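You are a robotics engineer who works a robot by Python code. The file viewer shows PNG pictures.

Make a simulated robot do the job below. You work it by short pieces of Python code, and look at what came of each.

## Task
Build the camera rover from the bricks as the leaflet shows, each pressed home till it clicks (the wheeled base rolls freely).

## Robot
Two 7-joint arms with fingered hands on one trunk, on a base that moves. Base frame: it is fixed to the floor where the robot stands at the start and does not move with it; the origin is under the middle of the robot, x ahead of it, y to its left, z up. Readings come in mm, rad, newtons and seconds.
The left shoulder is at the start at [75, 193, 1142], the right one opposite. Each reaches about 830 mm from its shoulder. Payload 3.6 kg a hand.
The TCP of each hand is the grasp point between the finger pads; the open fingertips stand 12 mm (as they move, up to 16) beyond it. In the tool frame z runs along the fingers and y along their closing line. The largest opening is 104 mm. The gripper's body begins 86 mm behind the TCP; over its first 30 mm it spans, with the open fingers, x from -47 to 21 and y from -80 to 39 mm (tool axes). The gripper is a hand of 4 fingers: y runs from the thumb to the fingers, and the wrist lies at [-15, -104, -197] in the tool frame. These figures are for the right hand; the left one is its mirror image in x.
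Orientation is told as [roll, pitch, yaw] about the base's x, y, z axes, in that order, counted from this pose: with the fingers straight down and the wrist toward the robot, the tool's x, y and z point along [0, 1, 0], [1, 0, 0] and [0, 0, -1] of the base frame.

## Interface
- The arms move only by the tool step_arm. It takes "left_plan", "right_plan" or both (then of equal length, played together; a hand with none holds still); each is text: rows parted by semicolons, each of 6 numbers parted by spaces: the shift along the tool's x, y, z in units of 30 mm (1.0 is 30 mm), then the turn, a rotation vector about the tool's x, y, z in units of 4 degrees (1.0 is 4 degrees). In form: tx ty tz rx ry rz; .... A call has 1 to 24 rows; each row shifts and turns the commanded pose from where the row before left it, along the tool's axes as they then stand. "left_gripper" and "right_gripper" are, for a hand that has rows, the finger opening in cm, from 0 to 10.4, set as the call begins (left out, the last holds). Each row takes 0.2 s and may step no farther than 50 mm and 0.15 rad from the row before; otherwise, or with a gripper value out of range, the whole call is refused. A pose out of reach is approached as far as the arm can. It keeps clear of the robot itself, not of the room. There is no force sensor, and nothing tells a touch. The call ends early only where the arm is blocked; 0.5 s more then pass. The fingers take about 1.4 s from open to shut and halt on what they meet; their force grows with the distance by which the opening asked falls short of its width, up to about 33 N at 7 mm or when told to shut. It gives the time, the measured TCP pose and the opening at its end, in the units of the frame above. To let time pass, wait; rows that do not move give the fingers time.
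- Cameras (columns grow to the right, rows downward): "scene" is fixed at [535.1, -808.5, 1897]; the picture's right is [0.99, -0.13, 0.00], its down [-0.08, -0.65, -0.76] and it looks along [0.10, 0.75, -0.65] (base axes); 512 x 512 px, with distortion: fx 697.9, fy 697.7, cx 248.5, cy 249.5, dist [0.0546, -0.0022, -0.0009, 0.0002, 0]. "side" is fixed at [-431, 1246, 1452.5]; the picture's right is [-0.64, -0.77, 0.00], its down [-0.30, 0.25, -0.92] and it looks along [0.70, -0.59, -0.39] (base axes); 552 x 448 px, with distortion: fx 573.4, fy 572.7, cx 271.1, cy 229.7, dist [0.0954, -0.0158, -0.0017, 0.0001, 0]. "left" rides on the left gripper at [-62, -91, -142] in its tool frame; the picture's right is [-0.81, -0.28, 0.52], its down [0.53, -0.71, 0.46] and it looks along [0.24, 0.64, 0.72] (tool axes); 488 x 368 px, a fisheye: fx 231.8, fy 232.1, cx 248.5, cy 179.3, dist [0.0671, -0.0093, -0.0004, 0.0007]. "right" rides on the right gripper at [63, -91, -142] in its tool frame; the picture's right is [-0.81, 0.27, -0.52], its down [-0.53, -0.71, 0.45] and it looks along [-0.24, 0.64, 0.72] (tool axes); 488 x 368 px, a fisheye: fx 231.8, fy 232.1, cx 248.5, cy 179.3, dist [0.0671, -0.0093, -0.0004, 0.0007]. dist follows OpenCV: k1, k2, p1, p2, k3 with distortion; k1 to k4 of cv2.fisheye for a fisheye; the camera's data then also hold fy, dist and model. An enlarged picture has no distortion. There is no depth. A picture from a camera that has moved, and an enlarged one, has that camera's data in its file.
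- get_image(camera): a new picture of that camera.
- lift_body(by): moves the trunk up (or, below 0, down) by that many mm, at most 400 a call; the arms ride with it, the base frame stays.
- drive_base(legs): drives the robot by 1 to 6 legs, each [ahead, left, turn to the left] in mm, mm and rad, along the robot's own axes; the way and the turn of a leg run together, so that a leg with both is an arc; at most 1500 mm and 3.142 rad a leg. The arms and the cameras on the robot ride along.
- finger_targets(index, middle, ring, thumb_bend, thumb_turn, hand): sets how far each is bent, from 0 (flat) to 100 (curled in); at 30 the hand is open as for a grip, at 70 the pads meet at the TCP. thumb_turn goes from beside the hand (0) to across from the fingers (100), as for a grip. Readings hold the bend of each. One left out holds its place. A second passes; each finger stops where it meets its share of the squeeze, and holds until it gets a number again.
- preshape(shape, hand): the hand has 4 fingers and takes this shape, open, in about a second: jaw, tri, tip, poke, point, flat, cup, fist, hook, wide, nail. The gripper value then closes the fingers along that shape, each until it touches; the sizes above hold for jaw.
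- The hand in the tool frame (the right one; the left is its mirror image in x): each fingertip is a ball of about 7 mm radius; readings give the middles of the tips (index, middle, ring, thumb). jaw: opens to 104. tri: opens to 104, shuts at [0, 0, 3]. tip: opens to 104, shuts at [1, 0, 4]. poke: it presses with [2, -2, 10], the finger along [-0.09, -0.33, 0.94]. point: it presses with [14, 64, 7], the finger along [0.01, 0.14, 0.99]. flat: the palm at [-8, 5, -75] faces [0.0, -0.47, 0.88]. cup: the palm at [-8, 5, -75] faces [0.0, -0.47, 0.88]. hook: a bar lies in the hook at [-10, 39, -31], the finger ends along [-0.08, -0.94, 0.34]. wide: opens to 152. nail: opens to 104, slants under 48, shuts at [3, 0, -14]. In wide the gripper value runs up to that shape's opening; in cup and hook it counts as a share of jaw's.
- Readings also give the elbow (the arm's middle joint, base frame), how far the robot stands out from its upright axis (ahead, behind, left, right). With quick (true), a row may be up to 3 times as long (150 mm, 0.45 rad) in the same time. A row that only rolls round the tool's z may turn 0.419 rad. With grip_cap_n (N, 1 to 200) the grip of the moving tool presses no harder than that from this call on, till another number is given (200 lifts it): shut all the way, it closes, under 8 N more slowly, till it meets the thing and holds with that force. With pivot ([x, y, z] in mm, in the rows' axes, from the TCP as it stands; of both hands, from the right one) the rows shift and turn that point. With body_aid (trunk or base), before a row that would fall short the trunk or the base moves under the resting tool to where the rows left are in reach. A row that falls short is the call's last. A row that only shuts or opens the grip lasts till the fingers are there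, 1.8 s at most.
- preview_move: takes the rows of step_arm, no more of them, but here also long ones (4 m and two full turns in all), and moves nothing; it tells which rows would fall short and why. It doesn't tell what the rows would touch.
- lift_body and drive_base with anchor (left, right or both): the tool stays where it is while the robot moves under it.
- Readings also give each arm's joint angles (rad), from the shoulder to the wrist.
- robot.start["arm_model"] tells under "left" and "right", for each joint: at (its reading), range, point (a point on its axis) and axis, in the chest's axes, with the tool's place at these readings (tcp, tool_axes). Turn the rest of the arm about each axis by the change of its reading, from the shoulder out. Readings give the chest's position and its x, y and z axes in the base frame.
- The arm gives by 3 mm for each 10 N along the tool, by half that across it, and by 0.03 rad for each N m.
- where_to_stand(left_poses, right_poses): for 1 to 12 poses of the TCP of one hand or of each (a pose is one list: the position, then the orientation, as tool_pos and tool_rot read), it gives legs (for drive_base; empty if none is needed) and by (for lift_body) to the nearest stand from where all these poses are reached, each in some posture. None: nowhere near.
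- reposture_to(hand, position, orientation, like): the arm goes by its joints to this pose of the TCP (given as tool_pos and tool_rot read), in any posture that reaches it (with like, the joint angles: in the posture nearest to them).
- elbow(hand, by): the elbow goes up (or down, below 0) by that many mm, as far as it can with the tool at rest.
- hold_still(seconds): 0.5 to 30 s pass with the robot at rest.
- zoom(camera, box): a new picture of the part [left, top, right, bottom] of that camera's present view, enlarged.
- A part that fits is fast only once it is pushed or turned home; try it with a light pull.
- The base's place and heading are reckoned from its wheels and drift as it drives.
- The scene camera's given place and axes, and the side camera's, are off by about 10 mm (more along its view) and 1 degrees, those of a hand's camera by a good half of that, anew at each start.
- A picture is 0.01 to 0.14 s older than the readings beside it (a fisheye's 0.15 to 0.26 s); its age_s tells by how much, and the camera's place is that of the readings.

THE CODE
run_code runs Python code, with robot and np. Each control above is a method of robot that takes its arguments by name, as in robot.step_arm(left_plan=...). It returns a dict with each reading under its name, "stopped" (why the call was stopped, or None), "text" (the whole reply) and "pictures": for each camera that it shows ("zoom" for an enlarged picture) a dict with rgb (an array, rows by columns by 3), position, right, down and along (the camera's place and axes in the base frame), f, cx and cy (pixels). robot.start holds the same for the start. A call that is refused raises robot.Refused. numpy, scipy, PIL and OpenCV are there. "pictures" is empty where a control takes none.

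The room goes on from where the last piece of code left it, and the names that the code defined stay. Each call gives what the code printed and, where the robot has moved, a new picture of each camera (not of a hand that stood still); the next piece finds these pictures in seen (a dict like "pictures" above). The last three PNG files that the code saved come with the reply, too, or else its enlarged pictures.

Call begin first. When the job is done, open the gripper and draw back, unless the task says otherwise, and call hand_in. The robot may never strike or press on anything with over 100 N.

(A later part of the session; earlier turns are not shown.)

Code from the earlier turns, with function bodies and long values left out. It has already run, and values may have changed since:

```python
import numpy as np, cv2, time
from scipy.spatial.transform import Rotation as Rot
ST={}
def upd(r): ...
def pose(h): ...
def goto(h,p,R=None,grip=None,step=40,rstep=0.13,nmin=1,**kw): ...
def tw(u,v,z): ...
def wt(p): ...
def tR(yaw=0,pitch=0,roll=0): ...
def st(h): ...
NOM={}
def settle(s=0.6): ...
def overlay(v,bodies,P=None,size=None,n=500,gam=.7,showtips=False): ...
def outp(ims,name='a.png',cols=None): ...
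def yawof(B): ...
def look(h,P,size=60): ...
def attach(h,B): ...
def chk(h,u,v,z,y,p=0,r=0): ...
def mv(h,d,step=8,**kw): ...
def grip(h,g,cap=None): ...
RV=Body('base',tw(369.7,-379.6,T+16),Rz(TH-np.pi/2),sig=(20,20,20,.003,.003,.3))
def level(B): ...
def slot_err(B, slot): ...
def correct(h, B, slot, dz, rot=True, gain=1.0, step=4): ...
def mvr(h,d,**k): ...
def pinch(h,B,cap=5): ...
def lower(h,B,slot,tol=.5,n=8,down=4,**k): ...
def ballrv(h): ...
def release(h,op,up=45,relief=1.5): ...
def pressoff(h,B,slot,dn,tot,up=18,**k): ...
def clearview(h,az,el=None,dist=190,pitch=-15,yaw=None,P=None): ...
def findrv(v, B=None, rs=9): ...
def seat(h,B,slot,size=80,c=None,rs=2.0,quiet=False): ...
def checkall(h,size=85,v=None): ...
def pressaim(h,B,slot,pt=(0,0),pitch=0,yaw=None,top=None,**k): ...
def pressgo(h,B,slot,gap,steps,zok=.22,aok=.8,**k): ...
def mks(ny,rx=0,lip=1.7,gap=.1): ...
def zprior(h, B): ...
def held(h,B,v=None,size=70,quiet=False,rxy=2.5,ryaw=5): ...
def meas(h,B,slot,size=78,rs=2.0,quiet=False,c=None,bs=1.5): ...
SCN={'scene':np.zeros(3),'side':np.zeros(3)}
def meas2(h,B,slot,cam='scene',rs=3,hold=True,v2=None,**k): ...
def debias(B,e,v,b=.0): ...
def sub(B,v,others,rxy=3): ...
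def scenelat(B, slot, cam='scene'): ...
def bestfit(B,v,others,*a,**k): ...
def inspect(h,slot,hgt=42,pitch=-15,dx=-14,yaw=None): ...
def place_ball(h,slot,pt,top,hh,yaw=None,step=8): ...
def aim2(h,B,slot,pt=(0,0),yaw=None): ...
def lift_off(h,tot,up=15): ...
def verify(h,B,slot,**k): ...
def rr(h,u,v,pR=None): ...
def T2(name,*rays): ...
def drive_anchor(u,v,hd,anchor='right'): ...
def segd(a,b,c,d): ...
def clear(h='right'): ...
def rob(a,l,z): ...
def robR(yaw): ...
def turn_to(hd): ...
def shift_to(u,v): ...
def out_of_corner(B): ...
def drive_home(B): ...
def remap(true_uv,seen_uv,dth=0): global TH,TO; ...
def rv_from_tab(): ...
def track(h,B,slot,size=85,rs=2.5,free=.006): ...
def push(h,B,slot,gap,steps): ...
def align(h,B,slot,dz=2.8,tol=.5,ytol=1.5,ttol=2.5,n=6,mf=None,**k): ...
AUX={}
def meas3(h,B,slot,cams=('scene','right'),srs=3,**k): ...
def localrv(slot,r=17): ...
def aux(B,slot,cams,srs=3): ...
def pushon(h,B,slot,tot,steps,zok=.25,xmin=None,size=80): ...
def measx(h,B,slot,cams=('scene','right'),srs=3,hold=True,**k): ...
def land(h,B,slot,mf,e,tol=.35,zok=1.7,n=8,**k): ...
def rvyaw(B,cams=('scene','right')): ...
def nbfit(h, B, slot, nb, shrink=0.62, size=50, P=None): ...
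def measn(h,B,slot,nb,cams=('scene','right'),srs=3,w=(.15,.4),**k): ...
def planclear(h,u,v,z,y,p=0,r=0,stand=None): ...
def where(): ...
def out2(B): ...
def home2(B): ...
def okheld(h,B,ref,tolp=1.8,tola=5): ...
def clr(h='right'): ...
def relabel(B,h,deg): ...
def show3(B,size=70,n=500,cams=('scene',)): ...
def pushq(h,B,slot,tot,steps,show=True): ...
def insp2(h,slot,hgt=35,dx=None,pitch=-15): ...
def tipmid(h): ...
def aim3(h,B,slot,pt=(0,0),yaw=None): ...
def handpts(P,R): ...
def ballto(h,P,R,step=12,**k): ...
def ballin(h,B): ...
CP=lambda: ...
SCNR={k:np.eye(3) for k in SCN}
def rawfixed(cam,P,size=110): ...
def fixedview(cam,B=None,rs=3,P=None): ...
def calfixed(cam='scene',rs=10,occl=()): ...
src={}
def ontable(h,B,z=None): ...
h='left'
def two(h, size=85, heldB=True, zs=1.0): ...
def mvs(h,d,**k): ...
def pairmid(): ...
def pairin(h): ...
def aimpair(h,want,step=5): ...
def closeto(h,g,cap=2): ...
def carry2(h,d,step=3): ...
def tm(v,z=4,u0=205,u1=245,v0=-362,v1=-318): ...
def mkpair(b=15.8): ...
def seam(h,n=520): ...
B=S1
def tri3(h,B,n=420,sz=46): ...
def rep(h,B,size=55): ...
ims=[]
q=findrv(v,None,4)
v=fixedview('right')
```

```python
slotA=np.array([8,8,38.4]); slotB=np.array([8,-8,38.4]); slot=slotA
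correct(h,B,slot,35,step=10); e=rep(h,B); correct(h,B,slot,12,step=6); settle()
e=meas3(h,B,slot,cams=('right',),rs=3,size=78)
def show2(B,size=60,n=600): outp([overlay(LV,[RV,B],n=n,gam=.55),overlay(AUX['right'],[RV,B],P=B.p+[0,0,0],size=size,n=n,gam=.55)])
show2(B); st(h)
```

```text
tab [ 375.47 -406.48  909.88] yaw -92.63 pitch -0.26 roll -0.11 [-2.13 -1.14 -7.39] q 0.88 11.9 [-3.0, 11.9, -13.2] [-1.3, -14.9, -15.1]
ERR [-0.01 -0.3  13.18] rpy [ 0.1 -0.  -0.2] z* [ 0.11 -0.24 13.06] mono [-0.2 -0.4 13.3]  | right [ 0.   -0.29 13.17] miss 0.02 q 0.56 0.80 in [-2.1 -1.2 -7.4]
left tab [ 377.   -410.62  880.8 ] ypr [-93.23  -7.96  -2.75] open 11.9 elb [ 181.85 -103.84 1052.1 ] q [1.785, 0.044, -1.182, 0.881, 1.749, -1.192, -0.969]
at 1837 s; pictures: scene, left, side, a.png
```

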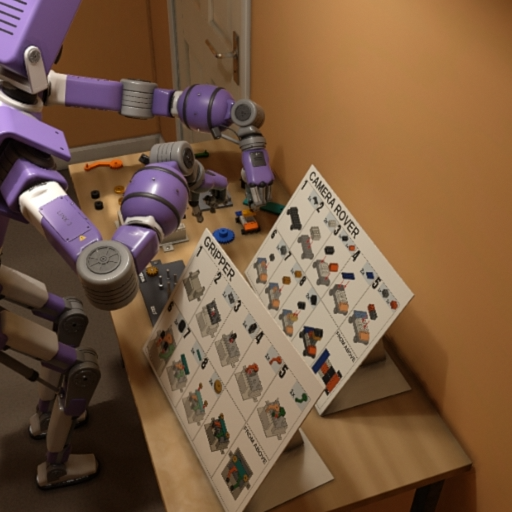

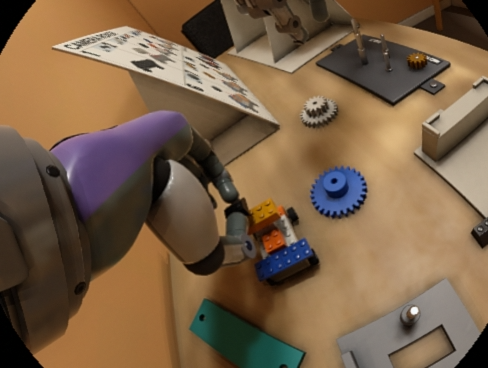

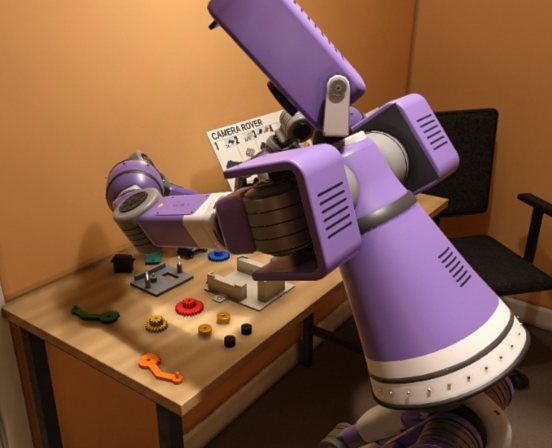

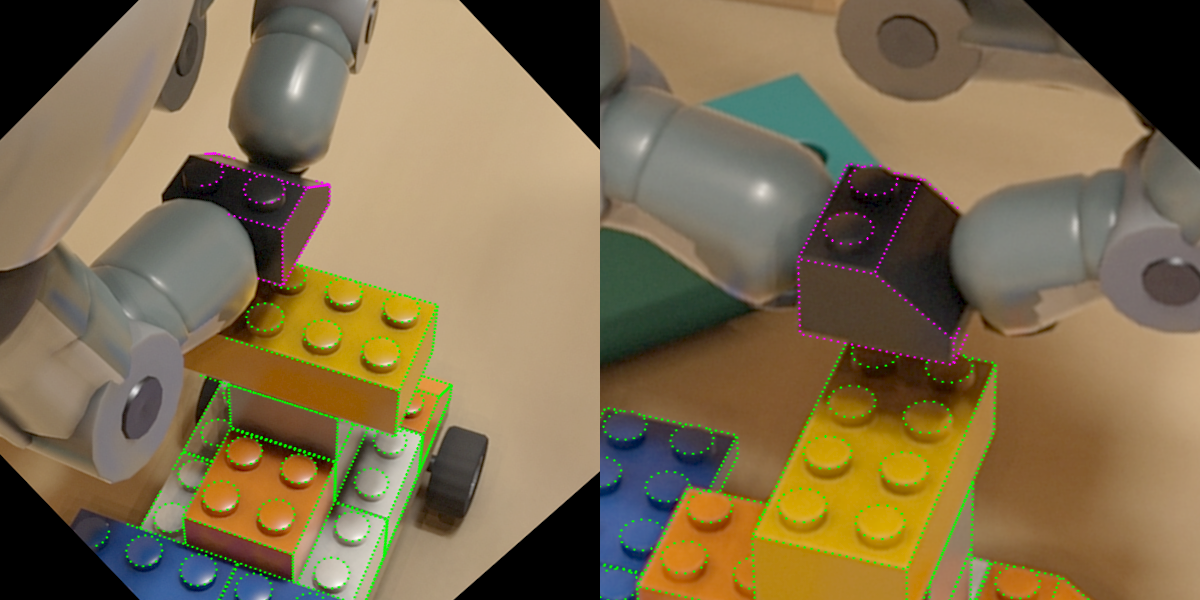

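```python
kw=dict(cams=('right',),size=72)
mvr(h,(-e[0],-e[1],6-e[2]),step=3); e=meas3(h,B,slot,**kw)
ok=align(h,B,slot,dz=2.9,tol=.45,ytol=1.2,ttol=2,mf=meas3,**kw); print(ok); e=slot_err(B,slot); print(e); show2(B,50)
```

```text
ERR [ 0.51 -0.47  5.92] rpy [-0.1  0.  -0.3] z* [ 0.27 -0.58  6.17] mono [ 0.6 -0.5  5.9]  | right [ 0.51 -0.47  5.92] miss 0.01 q 0.66 0.77 in [-2.1 -1.2 -7.4]
ERR [-0.06  0.76  2.87] rpy [-0.   0.1 -0.3] z* [-0.3   0.66  3.14] mono [-0.   0.8  2.8]  | right [-0.07  0.75  2.86] miss 0.08 q 0.59 0.70 in [-2.1 -1.2 -7.4]
ERR [ 0.56 -0.51  2.98] rpy [ 0.   0.  -0.3] z* [ 0.29 -0.64  3.26] mono [ 0.6 -0.5  3. ]  | right [ 0.56 -0.51  2.98] miss 0.01 q 0.64 0.74 in [-2.1 -1.1 -7.4]
ERR [0.86 0.44 2.87] rpy [-0.1  0.1 -0.3] z* [-0.02  0.05  3.79] mono [0.9 0.5 2.8]  | right [0.85 0.44 2.86] miss 0.05 q 0.66 0.70 in [-2.1 -1.2 -7.4]
ERR [-0.86 -0.07  2.93] rpy [-0.1  0.  -0.3] z* [-0.12  0.27  2.17] mono [-0.9 -0.1  2.9]  | right [-0.87 -0.07  2.92] miss 0.03 q 0.67 0.76 in [-2.1 -1.2 -7.4]
ERR [-0.83 -0.08  2.97] rpy [ 0.   0.1 -0.3] z* [-0.11  0.25  2.23] mono [-0.7 -0.   2.8]  | right [-0.84 -0.08  2.98] miss 0.00 q 0.66 0.76 in [-2.1 -1.2 -7.4]
ERR [0.54 0.6  2.89] rpy [-0.   0.1 -0.2] z* [-0.14  0.3   3.6 ] mono [0.5 0.6 3. ]  | right [0.54 0.6  2.89] miss 0.01 q 0.60 0.69 in [-2.1 -1.1 -7.4]
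False
[ 0.54  0.6   2.89 -0.01  0.06 -0.2 ]
at 1845 s; pictures: scene, left, side, a.png
```

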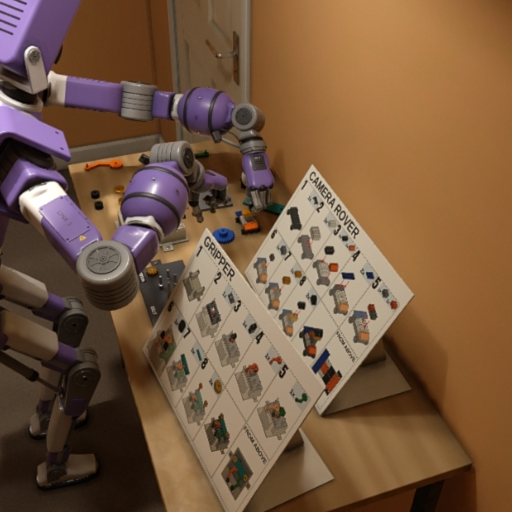

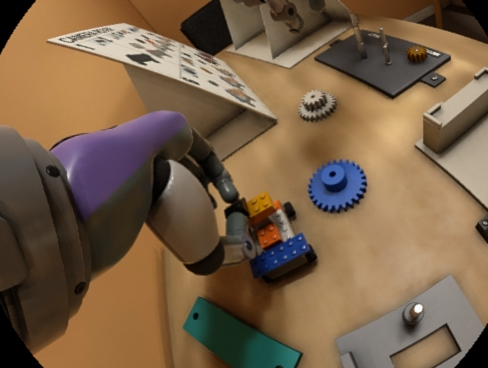

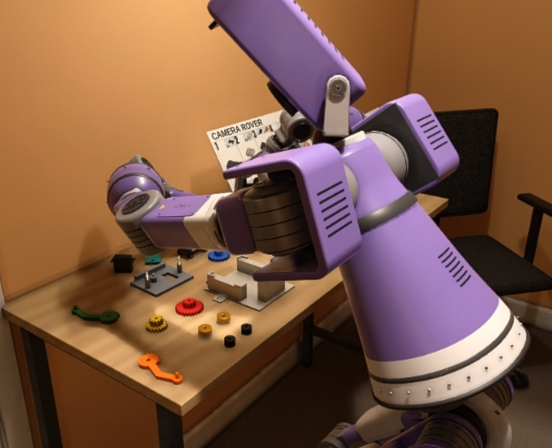

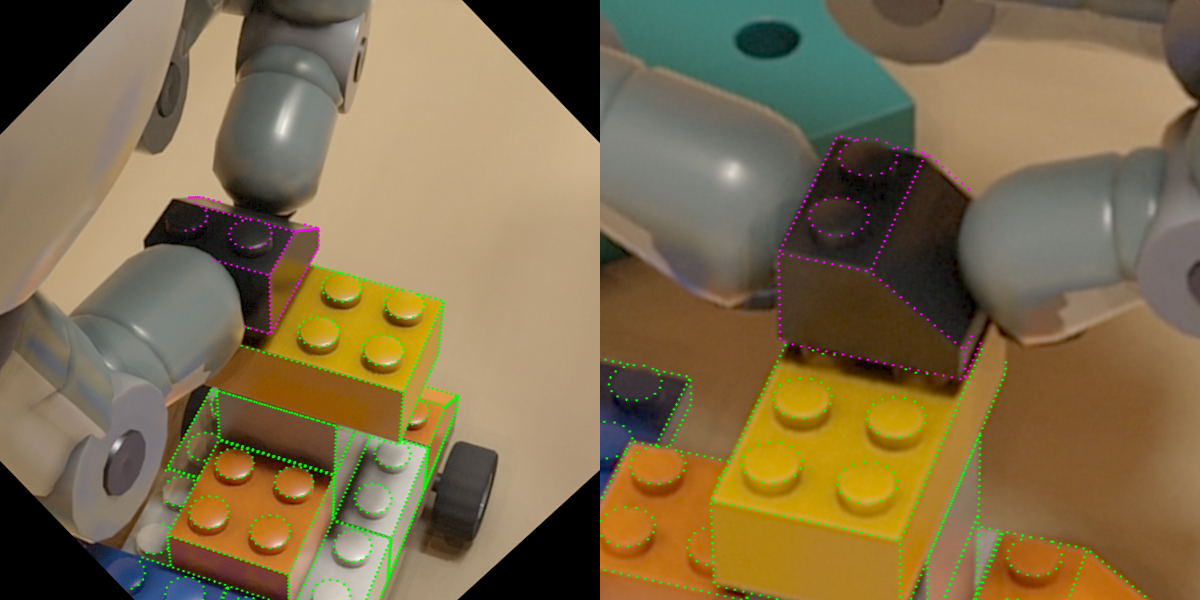

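```python
ok,e=land(h,B,slot,meas3,e,tol=.35,zok=1.65,n=8,**kw); print(ok,e); show2(B,50)
```

```text
ERR [0.51 0.35 1.97] rpy [-1.1 -0.  -1.2] z* [-0.04  0.08  2.52] mono [0.5 0.3 1.9]  | right [0.52 0.37 2.  ] miss 0.12 q 0.74 0.75 in [-2.4 -1.2 -7.4]
ERR [-0.64 -0.51  1.83] rpy [-0.8 -0.8 -1.5] z* [ 0.09 -0.2   1.02] mono [-0.3 -0.4  1.4]  | right [-0.63 -0.48  1.88] miss 0.18 q 0.78 0.77 in [-2.4 -1.  -7.4]
ERR [-0.52 -0.7   1.85] rpy [-0.6 -0.5 -0.9] z* [ 0.18 -0.4   1.08] mono [-0.3 -0.6  1.6]  | right [-0.52 -0.68  1.89] miss 0.14 q 0.81 0.80 in [-2.3 -1.1 -7.4]
ERR [-0.15  0.02  2.75] rpy [-1.4 -0.4 -2. ] z* [-0.03  0.06  2.58] mono [-0.1  0.   2.7]  | right [-0.13  0.06  2.78] miss 0.17 q 0.69 0.70 in [-2.7 -1.1 -7.4]
ERR [-0.22  0.16  1.88] rpy [-1.1 -0.3 -1.3] z* [-0.09  0.2   1.71] mono [-0.2  0.2  1.8]  | right [-0.21  0.19  1.91] miss 0.15 q 0.76 0.79 in [-2.5 -1.1 -7.4]
ERR [-0.12 -0.5   1.76] rpy [-0.8 -1.1 -0.1] z* [ 0.18 -0.39  1.41] mono [ 0.3 -0.3  1.3]  | right [-0.12 -0.48  1.81] miss 0.14 q 0.77 0.77 in [-2.  -0.9 -7.4]
ERR [-0.05 -0.53  1.75] rpy [-0.8 -1.2 -0.2] z* [ 0.2  -0.44  1.45] mono [ 0.6 -0.3  1.1]  | right [-0.06 -0.53  1.81] miss 0.11 q 0.83 0.75 in [-1.9 -0.7 -7.4]
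ERR [-0.08 -0.34  1.71] rpy [-0.3 -0.9  0.5] z* [ 0.12 -0.26  1.47] mono [0.7 0.  0.8]  | right [-0.12 -0.36  1.76] miss 0.02 q 0.66 0.77 in [-1.9 -0.6 -7.4]
False [-0.08 -0.34  1.71 -0.26 -0.94  0.5 ]
at 1855 s; pictures: scene, side, a.png
```

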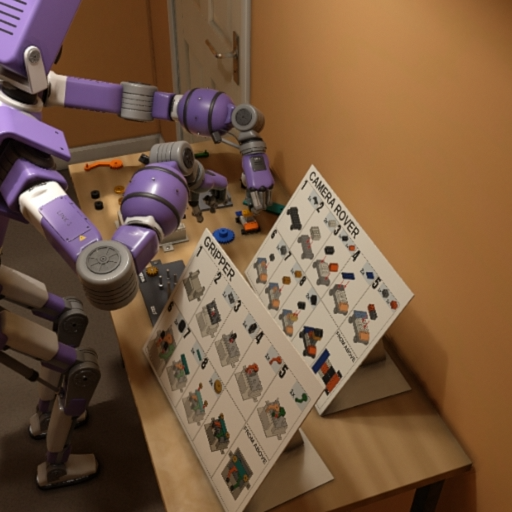

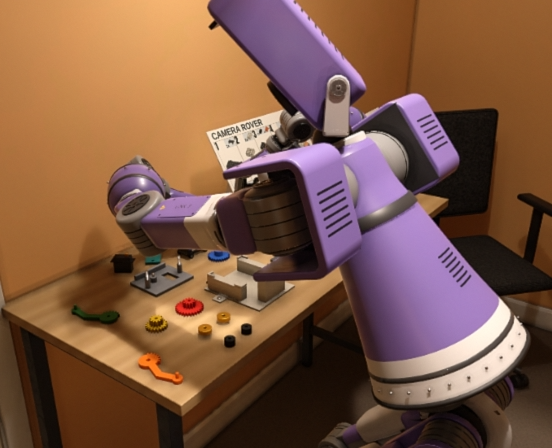

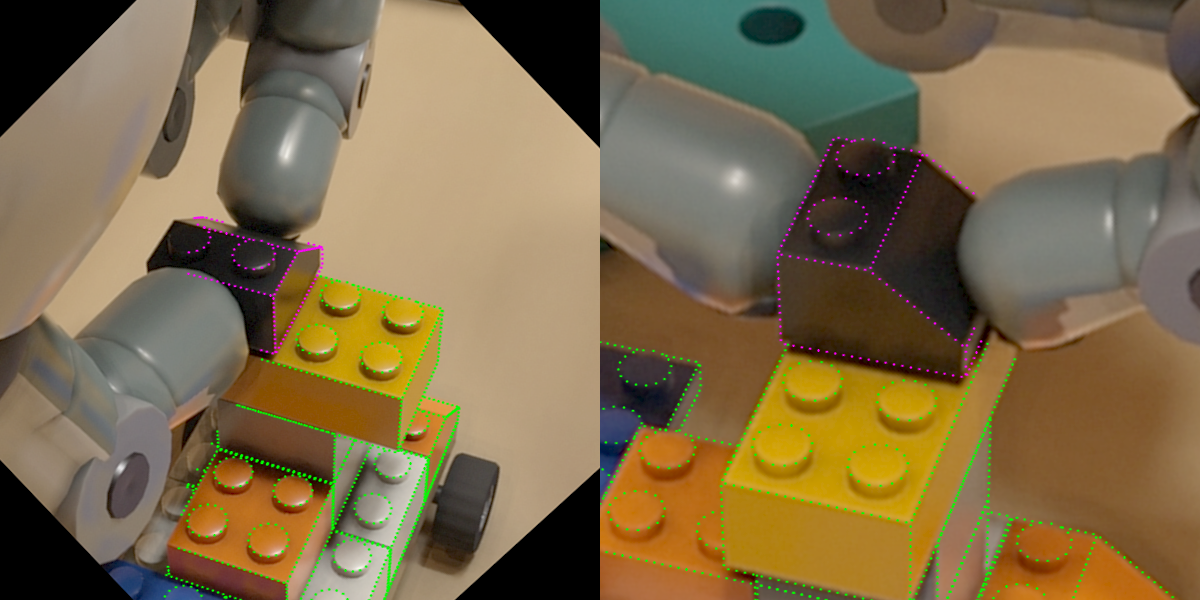

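```python
B.zin=None
mvr(h,(0,.4,0)); e=meas3(h,B,slot,**kw)
mvr(h,(0,0,.6)); e=meas3(h,B,slot,**kw)
if abs(e[:2]).max()<.45 and e[2]<1.9:
    grip(h,25); attach(h,B); e=meas3(h,B,slot,**kw)
show2(B,50)
```

```text
ERR [ 0.4  -0.24  1.19] rpy [-1.3  0.8 -0.7] z* [ 0.15 -0.33  1.5 ] mono [ 0.  -0.4  1.6]  | right [ 0.4  -0.26  1.14] miss 0.18 q 0.63 0.72 in [-2.9 -1.6 -8.9]
ERR [ 0.35 -0.26  1.19] rpy [-1.4  1.3 -0.7] z* [ 0.15 -0.32  1.48] mono [-0.4 -0.6  2.1]  | right [ 0.36 -0.28  1.11] miss 0.22 q 0.62 0.71 in [-3.1 -1.9 -9.3]
 opening 24.2 tips [-1.8, 18.5, -13.6] [-3.0, -19.9, -15.0]
ERR [ 0.36 -0.29  1.21] rpy [-1.7  1.4 -0.8] z* [ 0.16 -0.35  1.49] mono [-0.4 -0.6  2.1]  | right [ 0.38 -0.31  1.12] miss 0.21 q 0.59 0.71 in [-3.7 -1.8 -9.4]
at 1858 s; pictures: scene, left, side, a.png
```

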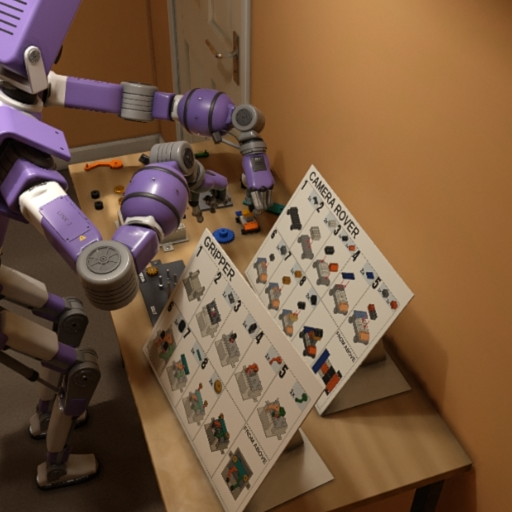

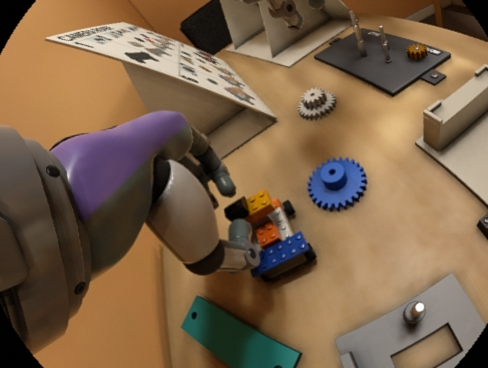

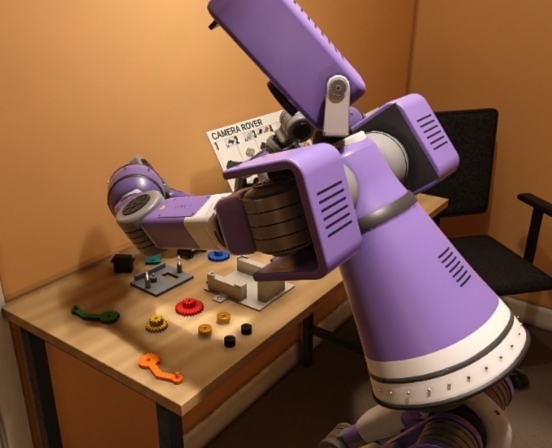

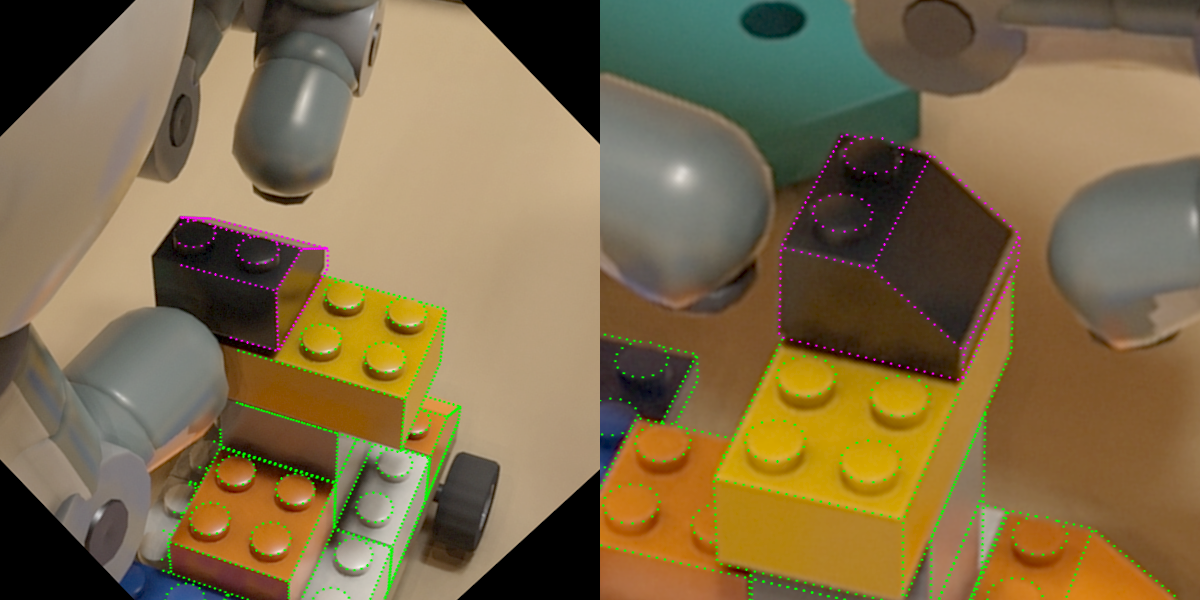

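```python
mv(h,(0,0,5),step=2); mv(h,(0,0,50),step=8); p,R=pose(h)
goto(h,tw(378,-405,935),tR(-92),step=10); upd(robot.preshape(shape='tip',hand='left')); grip(h,0,5); settle()
print(ST['left_fingertips'])
p,R=pose(h); P=p+R@np.array([0,0,4.]); a=look('right',P,60).virt(P,50,600,.6).rgb; b=look('scene',P-SCN['scene'],70).virt(P-SCN['scene'],60,600,.6).rgb
z,e,qs=seat(h,B,slot,size=80); x,txt=aux(B,slot,('scene','right')); print(x,txt)
outp([a,b,overlay(AUX['scene'],[RV,B],P=B.p,size=50,n=600,gam=.55),overlay(AUX['right'],[RV,B],P=B.p,size=50,n=600,gam=.55)],cols=2)
```

```text
opening 0.0 tips [-2.1, 3.5, 4.5] [0.2, -5.7, 2.9]
[[-2.1, 3.5, 4.5], [8.0, -3.8, -55.0], [23.8, -5.6, -62.5], [0.2, -5.7, 2.9]]
z* [ 0.05 -0.08  1.49] rpy [-0.8  1.4 -0.2] q 0.76 0.88 RV [ 367.7 -400.   835.4] -92.8 intool [-1.6  3.6 60. ]
[ 0.16 -0.02  1.24]  | scene [ 0.19 -0.03  1.21] miss 0.08 q 0.70 0.56 | right [ 0.12 -0.05  1.33] miss 0.05 q 0.75 0.84
at 1870 s; pictures: scene, left, side, a.png
```

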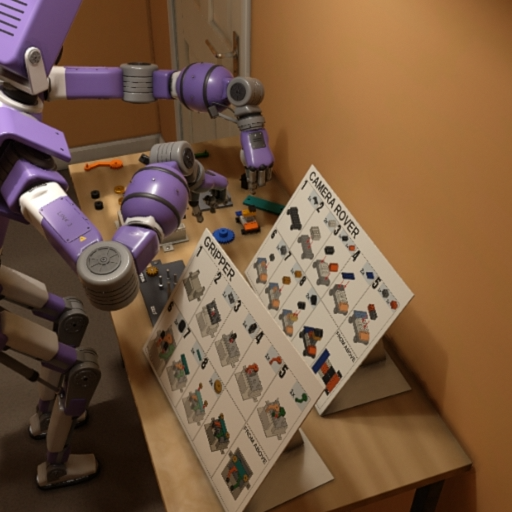

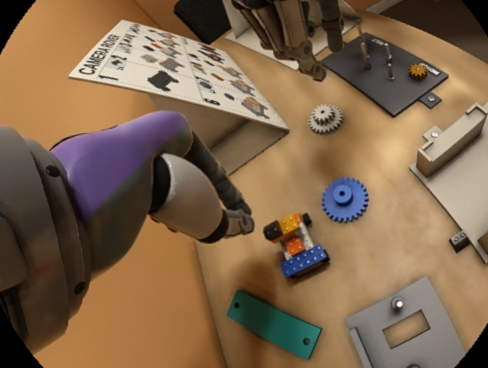

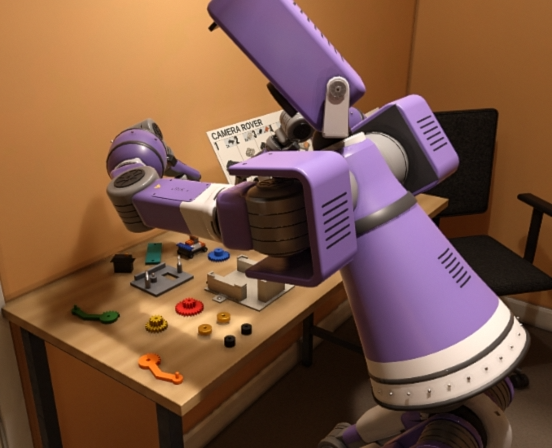

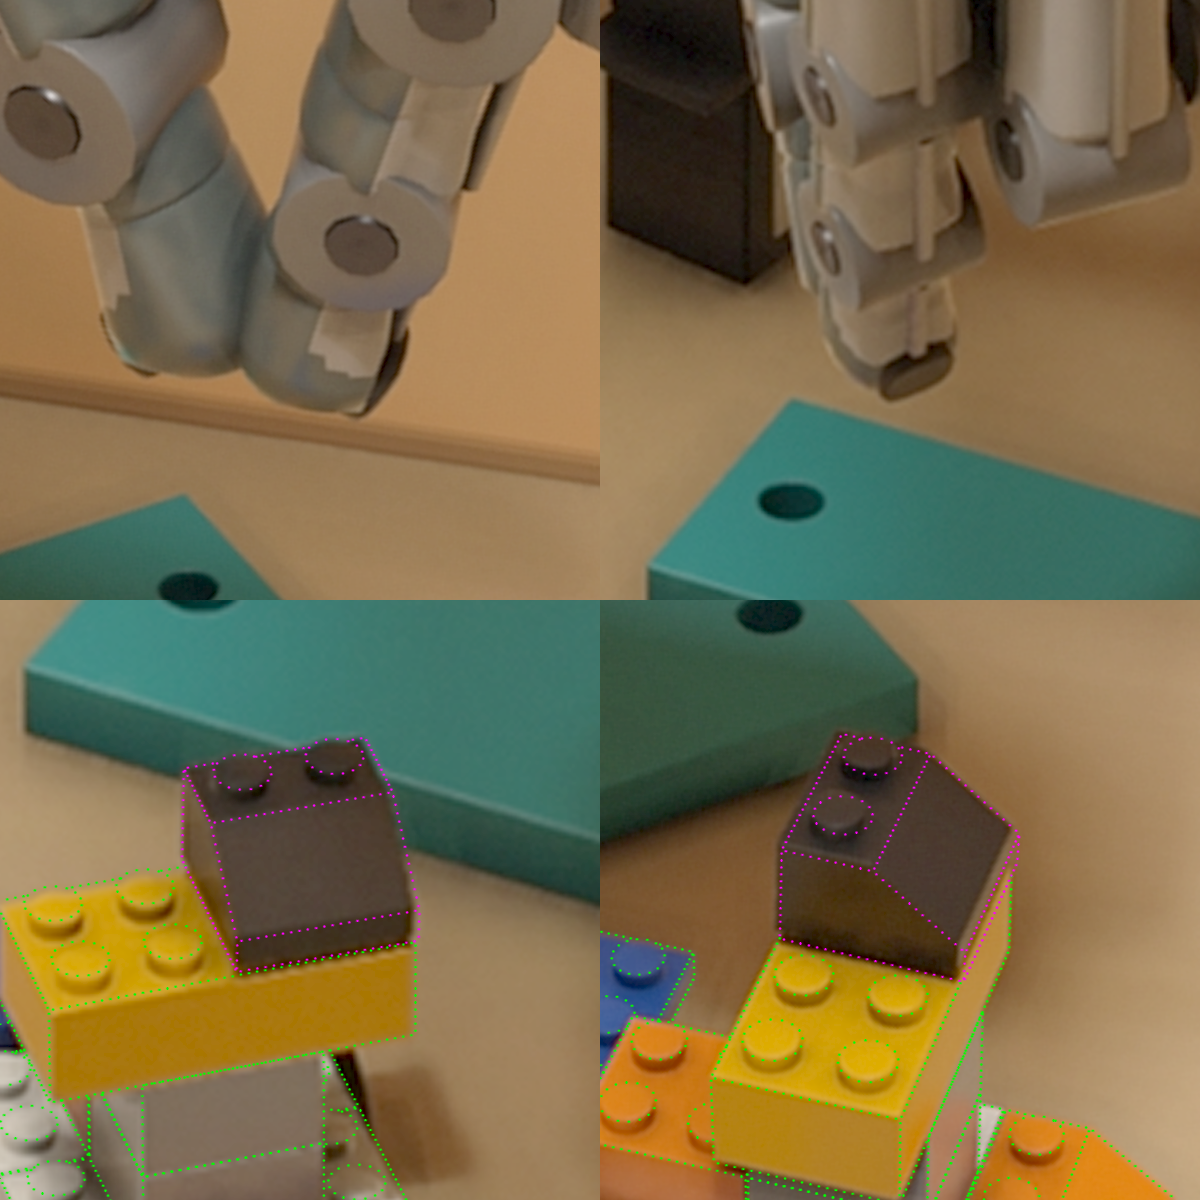

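```python
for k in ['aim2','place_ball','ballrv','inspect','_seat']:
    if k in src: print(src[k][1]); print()
chk('left',375,-403,900,-3); planclear('left',375,-403,900,-3); planclear('left',375,-403,930,-45)
```

```text
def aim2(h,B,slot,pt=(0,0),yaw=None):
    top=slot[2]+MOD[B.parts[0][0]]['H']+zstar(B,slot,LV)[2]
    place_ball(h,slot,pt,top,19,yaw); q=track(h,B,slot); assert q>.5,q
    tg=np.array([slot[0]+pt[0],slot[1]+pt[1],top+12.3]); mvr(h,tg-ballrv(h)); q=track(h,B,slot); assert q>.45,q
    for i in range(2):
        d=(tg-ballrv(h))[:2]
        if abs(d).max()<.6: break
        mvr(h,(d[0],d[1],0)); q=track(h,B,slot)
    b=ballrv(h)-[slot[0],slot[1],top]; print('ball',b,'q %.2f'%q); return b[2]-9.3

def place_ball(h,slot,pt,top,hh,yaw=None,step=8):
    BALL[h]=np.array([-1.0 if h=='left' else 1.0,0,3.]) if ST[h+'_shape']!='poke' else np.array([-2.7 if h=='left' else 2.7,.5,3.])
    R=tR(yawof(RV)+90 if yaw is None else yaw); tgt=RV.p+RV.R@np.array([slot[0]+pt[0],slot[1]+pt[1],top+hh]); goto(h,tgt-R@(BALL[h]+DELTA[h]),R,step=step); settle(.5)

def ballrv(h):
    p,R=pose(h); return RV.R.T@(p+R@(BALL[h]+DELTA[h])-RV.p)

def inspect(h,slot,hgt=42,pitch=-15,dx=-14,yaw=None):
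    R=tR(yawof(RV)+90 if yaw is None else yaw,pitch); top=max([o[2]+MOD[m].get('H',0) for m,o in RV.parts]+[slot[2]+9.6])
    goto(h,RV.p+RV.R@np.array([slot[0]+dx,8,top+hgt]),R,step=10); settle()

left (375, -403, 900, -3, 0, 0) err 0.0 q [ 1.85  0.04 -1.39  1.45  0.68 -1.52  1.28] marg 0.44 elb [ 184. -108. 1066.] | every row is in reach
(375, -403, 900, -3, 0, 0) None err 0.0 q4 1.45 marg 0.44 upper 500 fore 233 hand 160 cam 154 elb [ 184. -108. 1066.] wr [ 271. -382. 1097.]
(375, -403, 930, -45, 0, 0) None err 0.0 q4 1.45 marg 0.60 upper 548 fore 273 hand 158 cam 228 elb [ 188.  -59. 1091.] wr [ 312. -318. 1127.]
at 1870 s; pictures: scene, side
```

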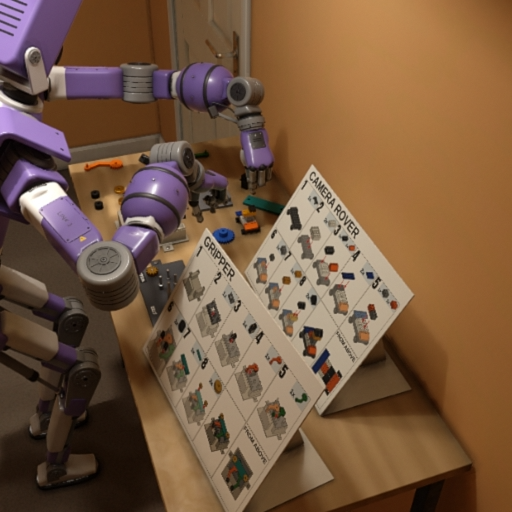

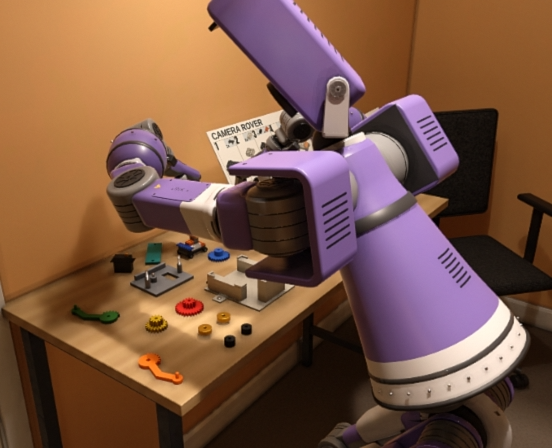

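```python
goto('right',tw(225,-505,1040),tR(27),step=20); goto('right',tw(190,-570,1150),tR(18),step=20); clr(); st('right')
goto(h,tw(375,-403,935),tR(-45),step=15,rstep=.1); goto(h,tw(375,-403,925),tR(yawof(RV)+90),step=15,rstep=.1); settle()
z,e,qs=seat(h,B,slot,size=85,rs=5)
def aim4(h,B,slot,pt,top,hh=14.2,n=4):
    place_ball(h,slot,pt,top,21); q=track(h,B,slot); assert q>.5,q
    for i in range(n):
        m=tipmid(h); off=np.array([m[0]+1.0,-m[1],0])      # tool x is rover -x, tool y is rover +y
        tg=np.array([slot[0]+pt[0],slot[1]+pt[1],top+hh])+off; d=tg-ballrv(h)
        if abs(d[:2]).max()<.55 and abs(d[2])<.9: break
        mvr(h,d*[.85,.85,1] if i else d); q=track(h,B,slot); assert q>.45,q
    m=tipmid(h); b=ballrv(h)-np.array([m[0]+1.0,-m[1],0])-[slot[0],slot[1],top]; print('pair',b.round(1),'q %.2f'%q,ST[h+'_fingertips'][0],ST[h+'_fingertips'][3]); return b
b=aim4(h,B,slot,(-2.7,.3),slot[2]+9.6+1.35)
def sview(P,sz=50,n=500): P=P-SCN['scene']; return look('scene',P,70).virt(P,sz,n,.55).rgb
outp([overlay(LV,[RV,B],n=500,gam=.55,showtips=True),sview(B.p+[0,0,6])])
```

```text
clear: upper 201 fore 189 hand 157 cam 283 | elbow [ -35. -780. 1147.] wrist [  96. -616. 1346.]
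right tab [ 191.35 -568.32 1148.1 ] ypr [17.98 -0.06  0.11] open 26.7 elb [ -32.33 -775.7  1147.7 ] q [1.909, 1.365, -0.506, 2.183, 1.735, -1.742, 0.524]
z* [0.02 0.01 1.06] rpy [-1.9  1.3  0.2] q 0.75 0.76 RV [ 367.1 -401.1  835.3] -92.8 intool [-6.   0.  46.9]
pair [-2.5  0.3 14.3] q 0.74 [-2.1, 3.5, 4.5] [0.2, -5.7, 2.9]
at 1882 s; pictures: scene, right, left, side, a.png
```

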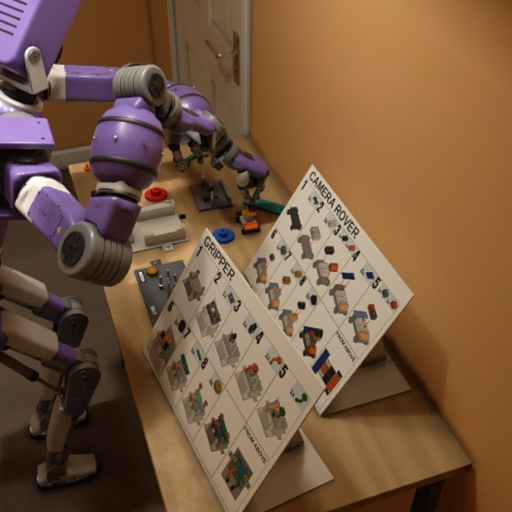

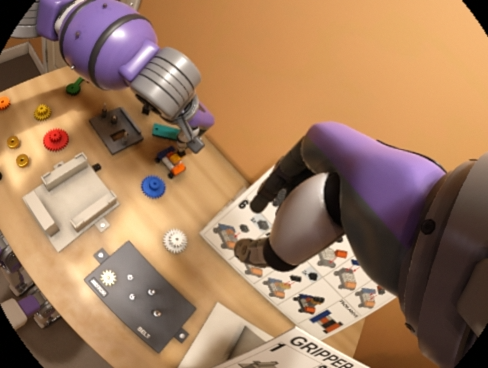

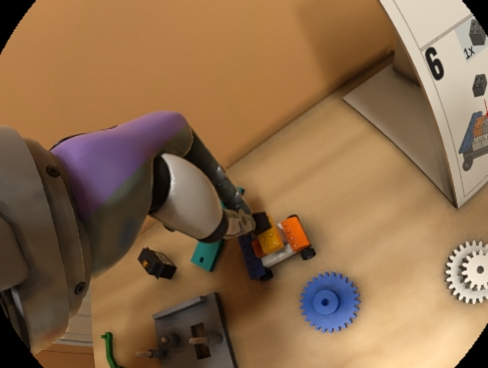

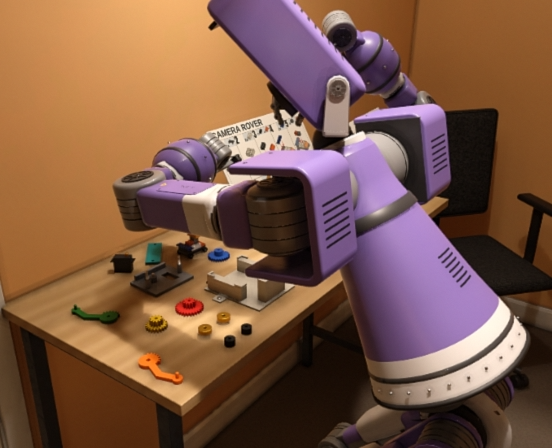

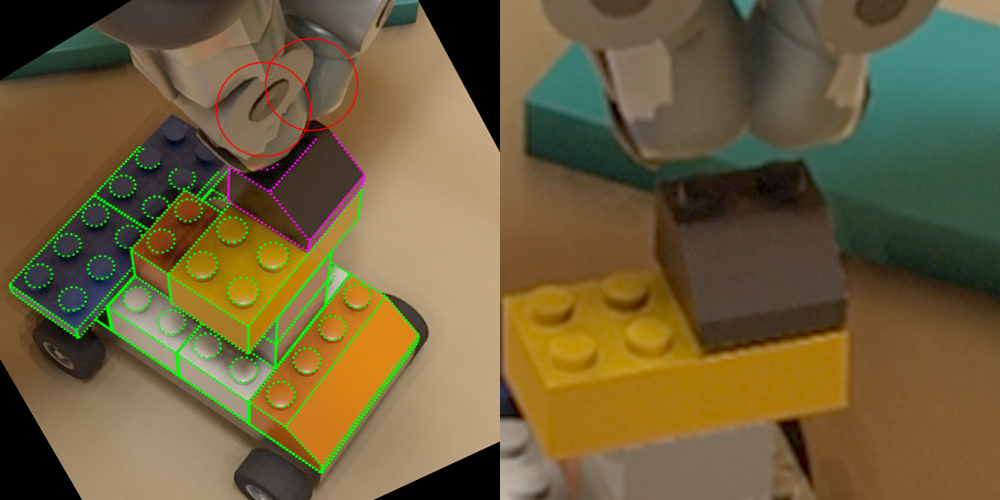

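```python
mv(h,(0,0,-3),step=1.5); q=track(h,B,slot); print((ballrv(h)-slot).round(1),q)
tot=pushq(h,B,slot,0,[2,2,2,2])
```

```text
[-2.4  1.6 22.2] 0.7336293007769146
2 ball [-2.6  1.8 20.2] q 0.74 tilt 0.4 [-2.1, 3.5, 4.5] [0.2, -5.7, 2.9]
4 ball [-3.2  2.  19. ] q 0.75 tilt 0.3 [-2.1, 3.5, 4.5] [0.2, -5.7, 2.9]
6 ball [-5.2  1.9 18.4] q 0.71 tilt 0.3 [-2.1, 3.5, 4.5] [0.2, -5.7, 2.9]
8 ball [-5.1  2.1 18. ] q 0.73 tilt 0.2 [-2.1, 3.5, 4.5] [-0.2, -7.8, 2.9]
at 1889 s; pictures: scene, left, side, a.png
```

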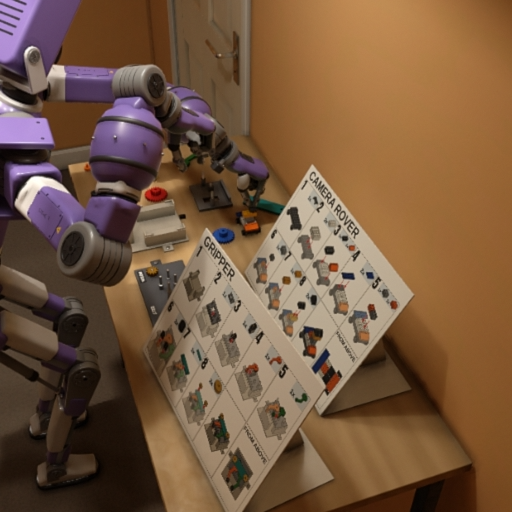

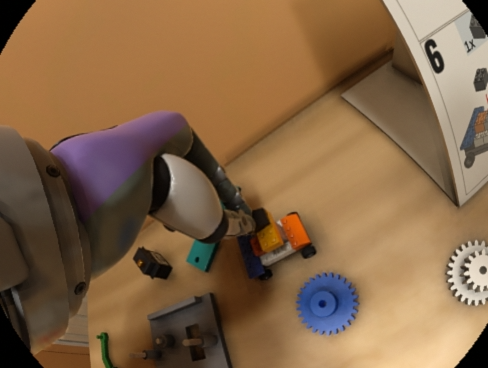

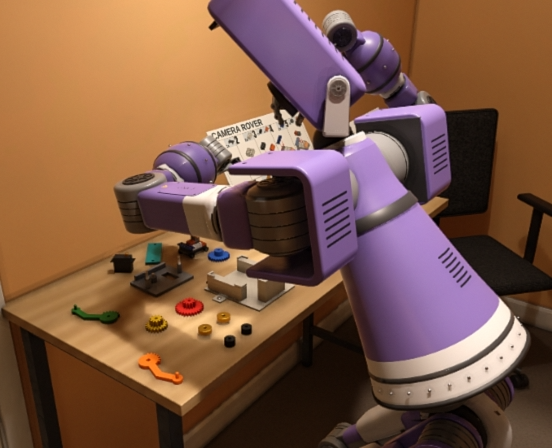

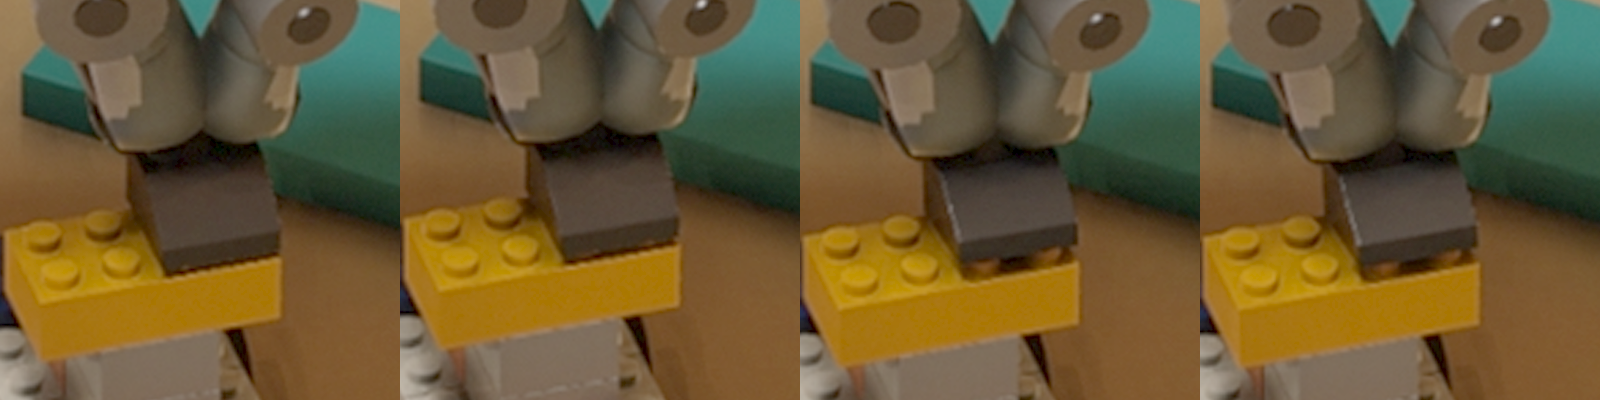

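```python
lift_off(h,tot,up=18); ims=[sview(B.p+[0,0,6],45,600)]
try:
    z,e,qs=seat(h,B,slot,size=80); print(e)
except Exception as ex: print(ex)
ims.append(overlay(LV,[RV,B],P=B.p,size=45,n=600,gam=.55)); outp(ims)
```

```text
z* [0.17 0.1  0.79] rpy [-0.7 -9.6  0. ] q 0.74 0.81 RV [ 366.8 -404.8  835.5] -93.0 intool [-6.6 -2.1 44.7]
[ 0.43 -0.32  1.62 -0.75 -9.57  0.02]
at 1894 s; pictures: scene, left, side, a.png
```

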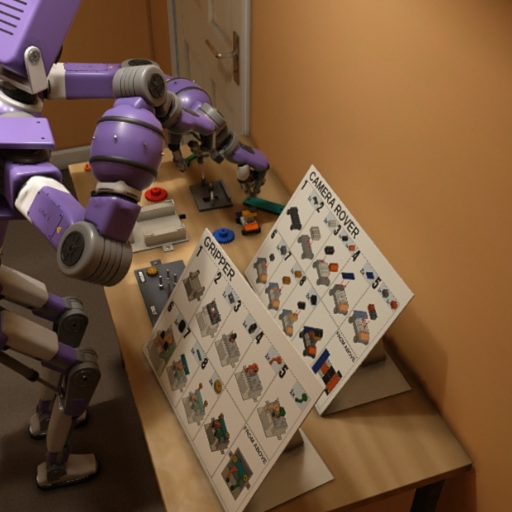

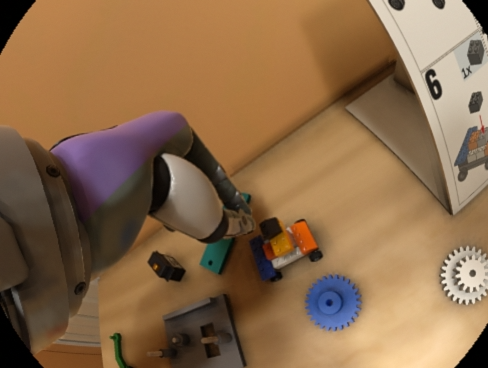

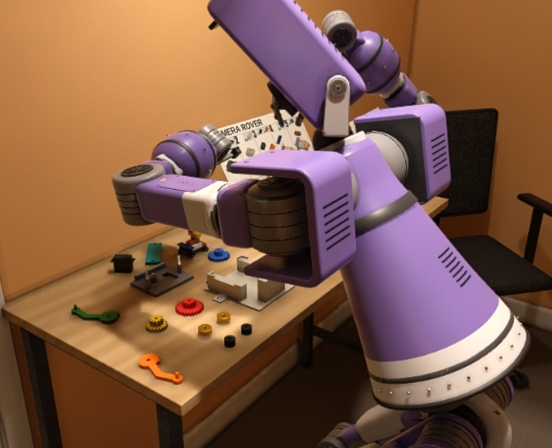

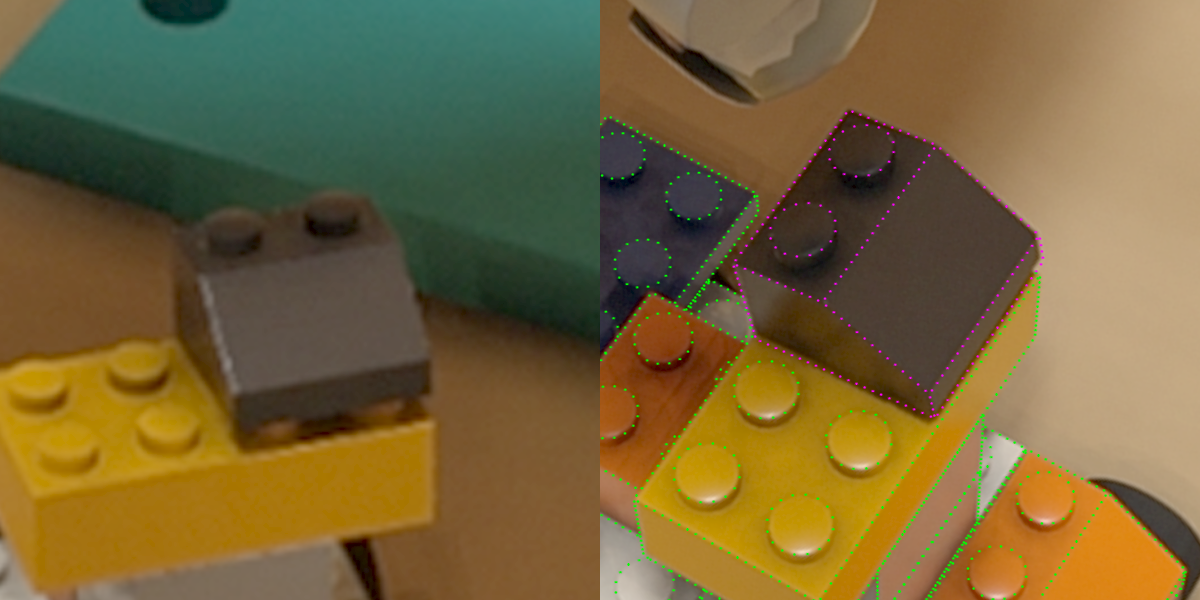

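```python
goto(h,tw(375,-405,935),tR(-3),step=10); goto(h,tw(378,-405,935),tR(-48),step=15,rstep=.1)
chk('left',375,-410,900,-93,18); chk('left',375,-410,900,-93,12)
goto(h,tw(385,-405,935),tR(-93,8),step=15,rstep=.1); goto(h,tw(385,-405,925),tR(-93,16),step=15,rstep=.1); st(h)
goto('right',tw(220,-510,1060),tR(26),step=20); goto('right',tw(235,-488,990),tR(29),step=15); goto('right',tw(238,-480,935),tR(28),step=12); settle(); clr(); st('right')
z,e,qs=seat(h,B,slot,size=85,rs=5)
SCN['right']=np.zeros(3); SCNR['right']=np.eye(3); calfixed('right',8,occl=[B]); x,txt=aux(B,slot,('right',)); print(x,txt)
outp([overlay(LV,[RV,B],n=550,gam=.55,showtips=True),overlay(AUX['right'],[RV,B],P=B.p+[0,0,10],size=70,n=550,gam=.55)])
```

```text
left (375, -410, 900, -93, 18, 0) err 0.0 q [ 1.98 -0.18 -1.35  0.7   1.54 -1.4  -0.79] marg 0.22 elb [ 181. -175. 1109.] | every row is in reach
left (375, -410, 900, -93, 12, 0) err 0.0 q [ 1.94 -0.1  -1.31  0.81  1.57 -1.34 -0.78] marg 0.30 elb [ 186. -148. 1099.] | every row is in reach
left tab [ 385.48 -404.24  926.9 ] ypr [-92.94  16.44   0.06] open 0.0 elb [ 182.96 -173.28 1133.1 ] q [2.063, -0.176, -1.44, 0.637, 1.705, -1.382, -0.838]
  clear: upper 167 fore 103 hand 132 cam 249 | elbow [ -19. -769. 1081.] wrist [ 154. -543. 1130.]
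right tab [ 238.56 -480.66  934.2 ] ypr [28.29 -0.34 -0.11] open 26.7 elb [ -18.77 -770.55 1084.8 ] q [1.388, 1.281, -0.813, 2.379, 1.152, -1.19, 0.56]
z* [ 0.09 -0.1   1.11] rpy [-0.1 -8.4 -0. ] q 0.71 0.91 RV [ 366.8 -403.4  835.7] -92.9 intool [-9.2 23.5 47.4]
 cal right q 0.77 [0.37 0.17 0.13] [-0.2 -0.5  0. ]
 cal right q 0.77 [0.37 0.16 0.13] [-0.2 -0.5  0. ]
[ 0.1  -0.08  1.14]  | right [ 0.09 -0.1   1.24] miss 0.09 q 0.74 0.73
at 1905 s; pictures: scene, right, left, side, a.png
```

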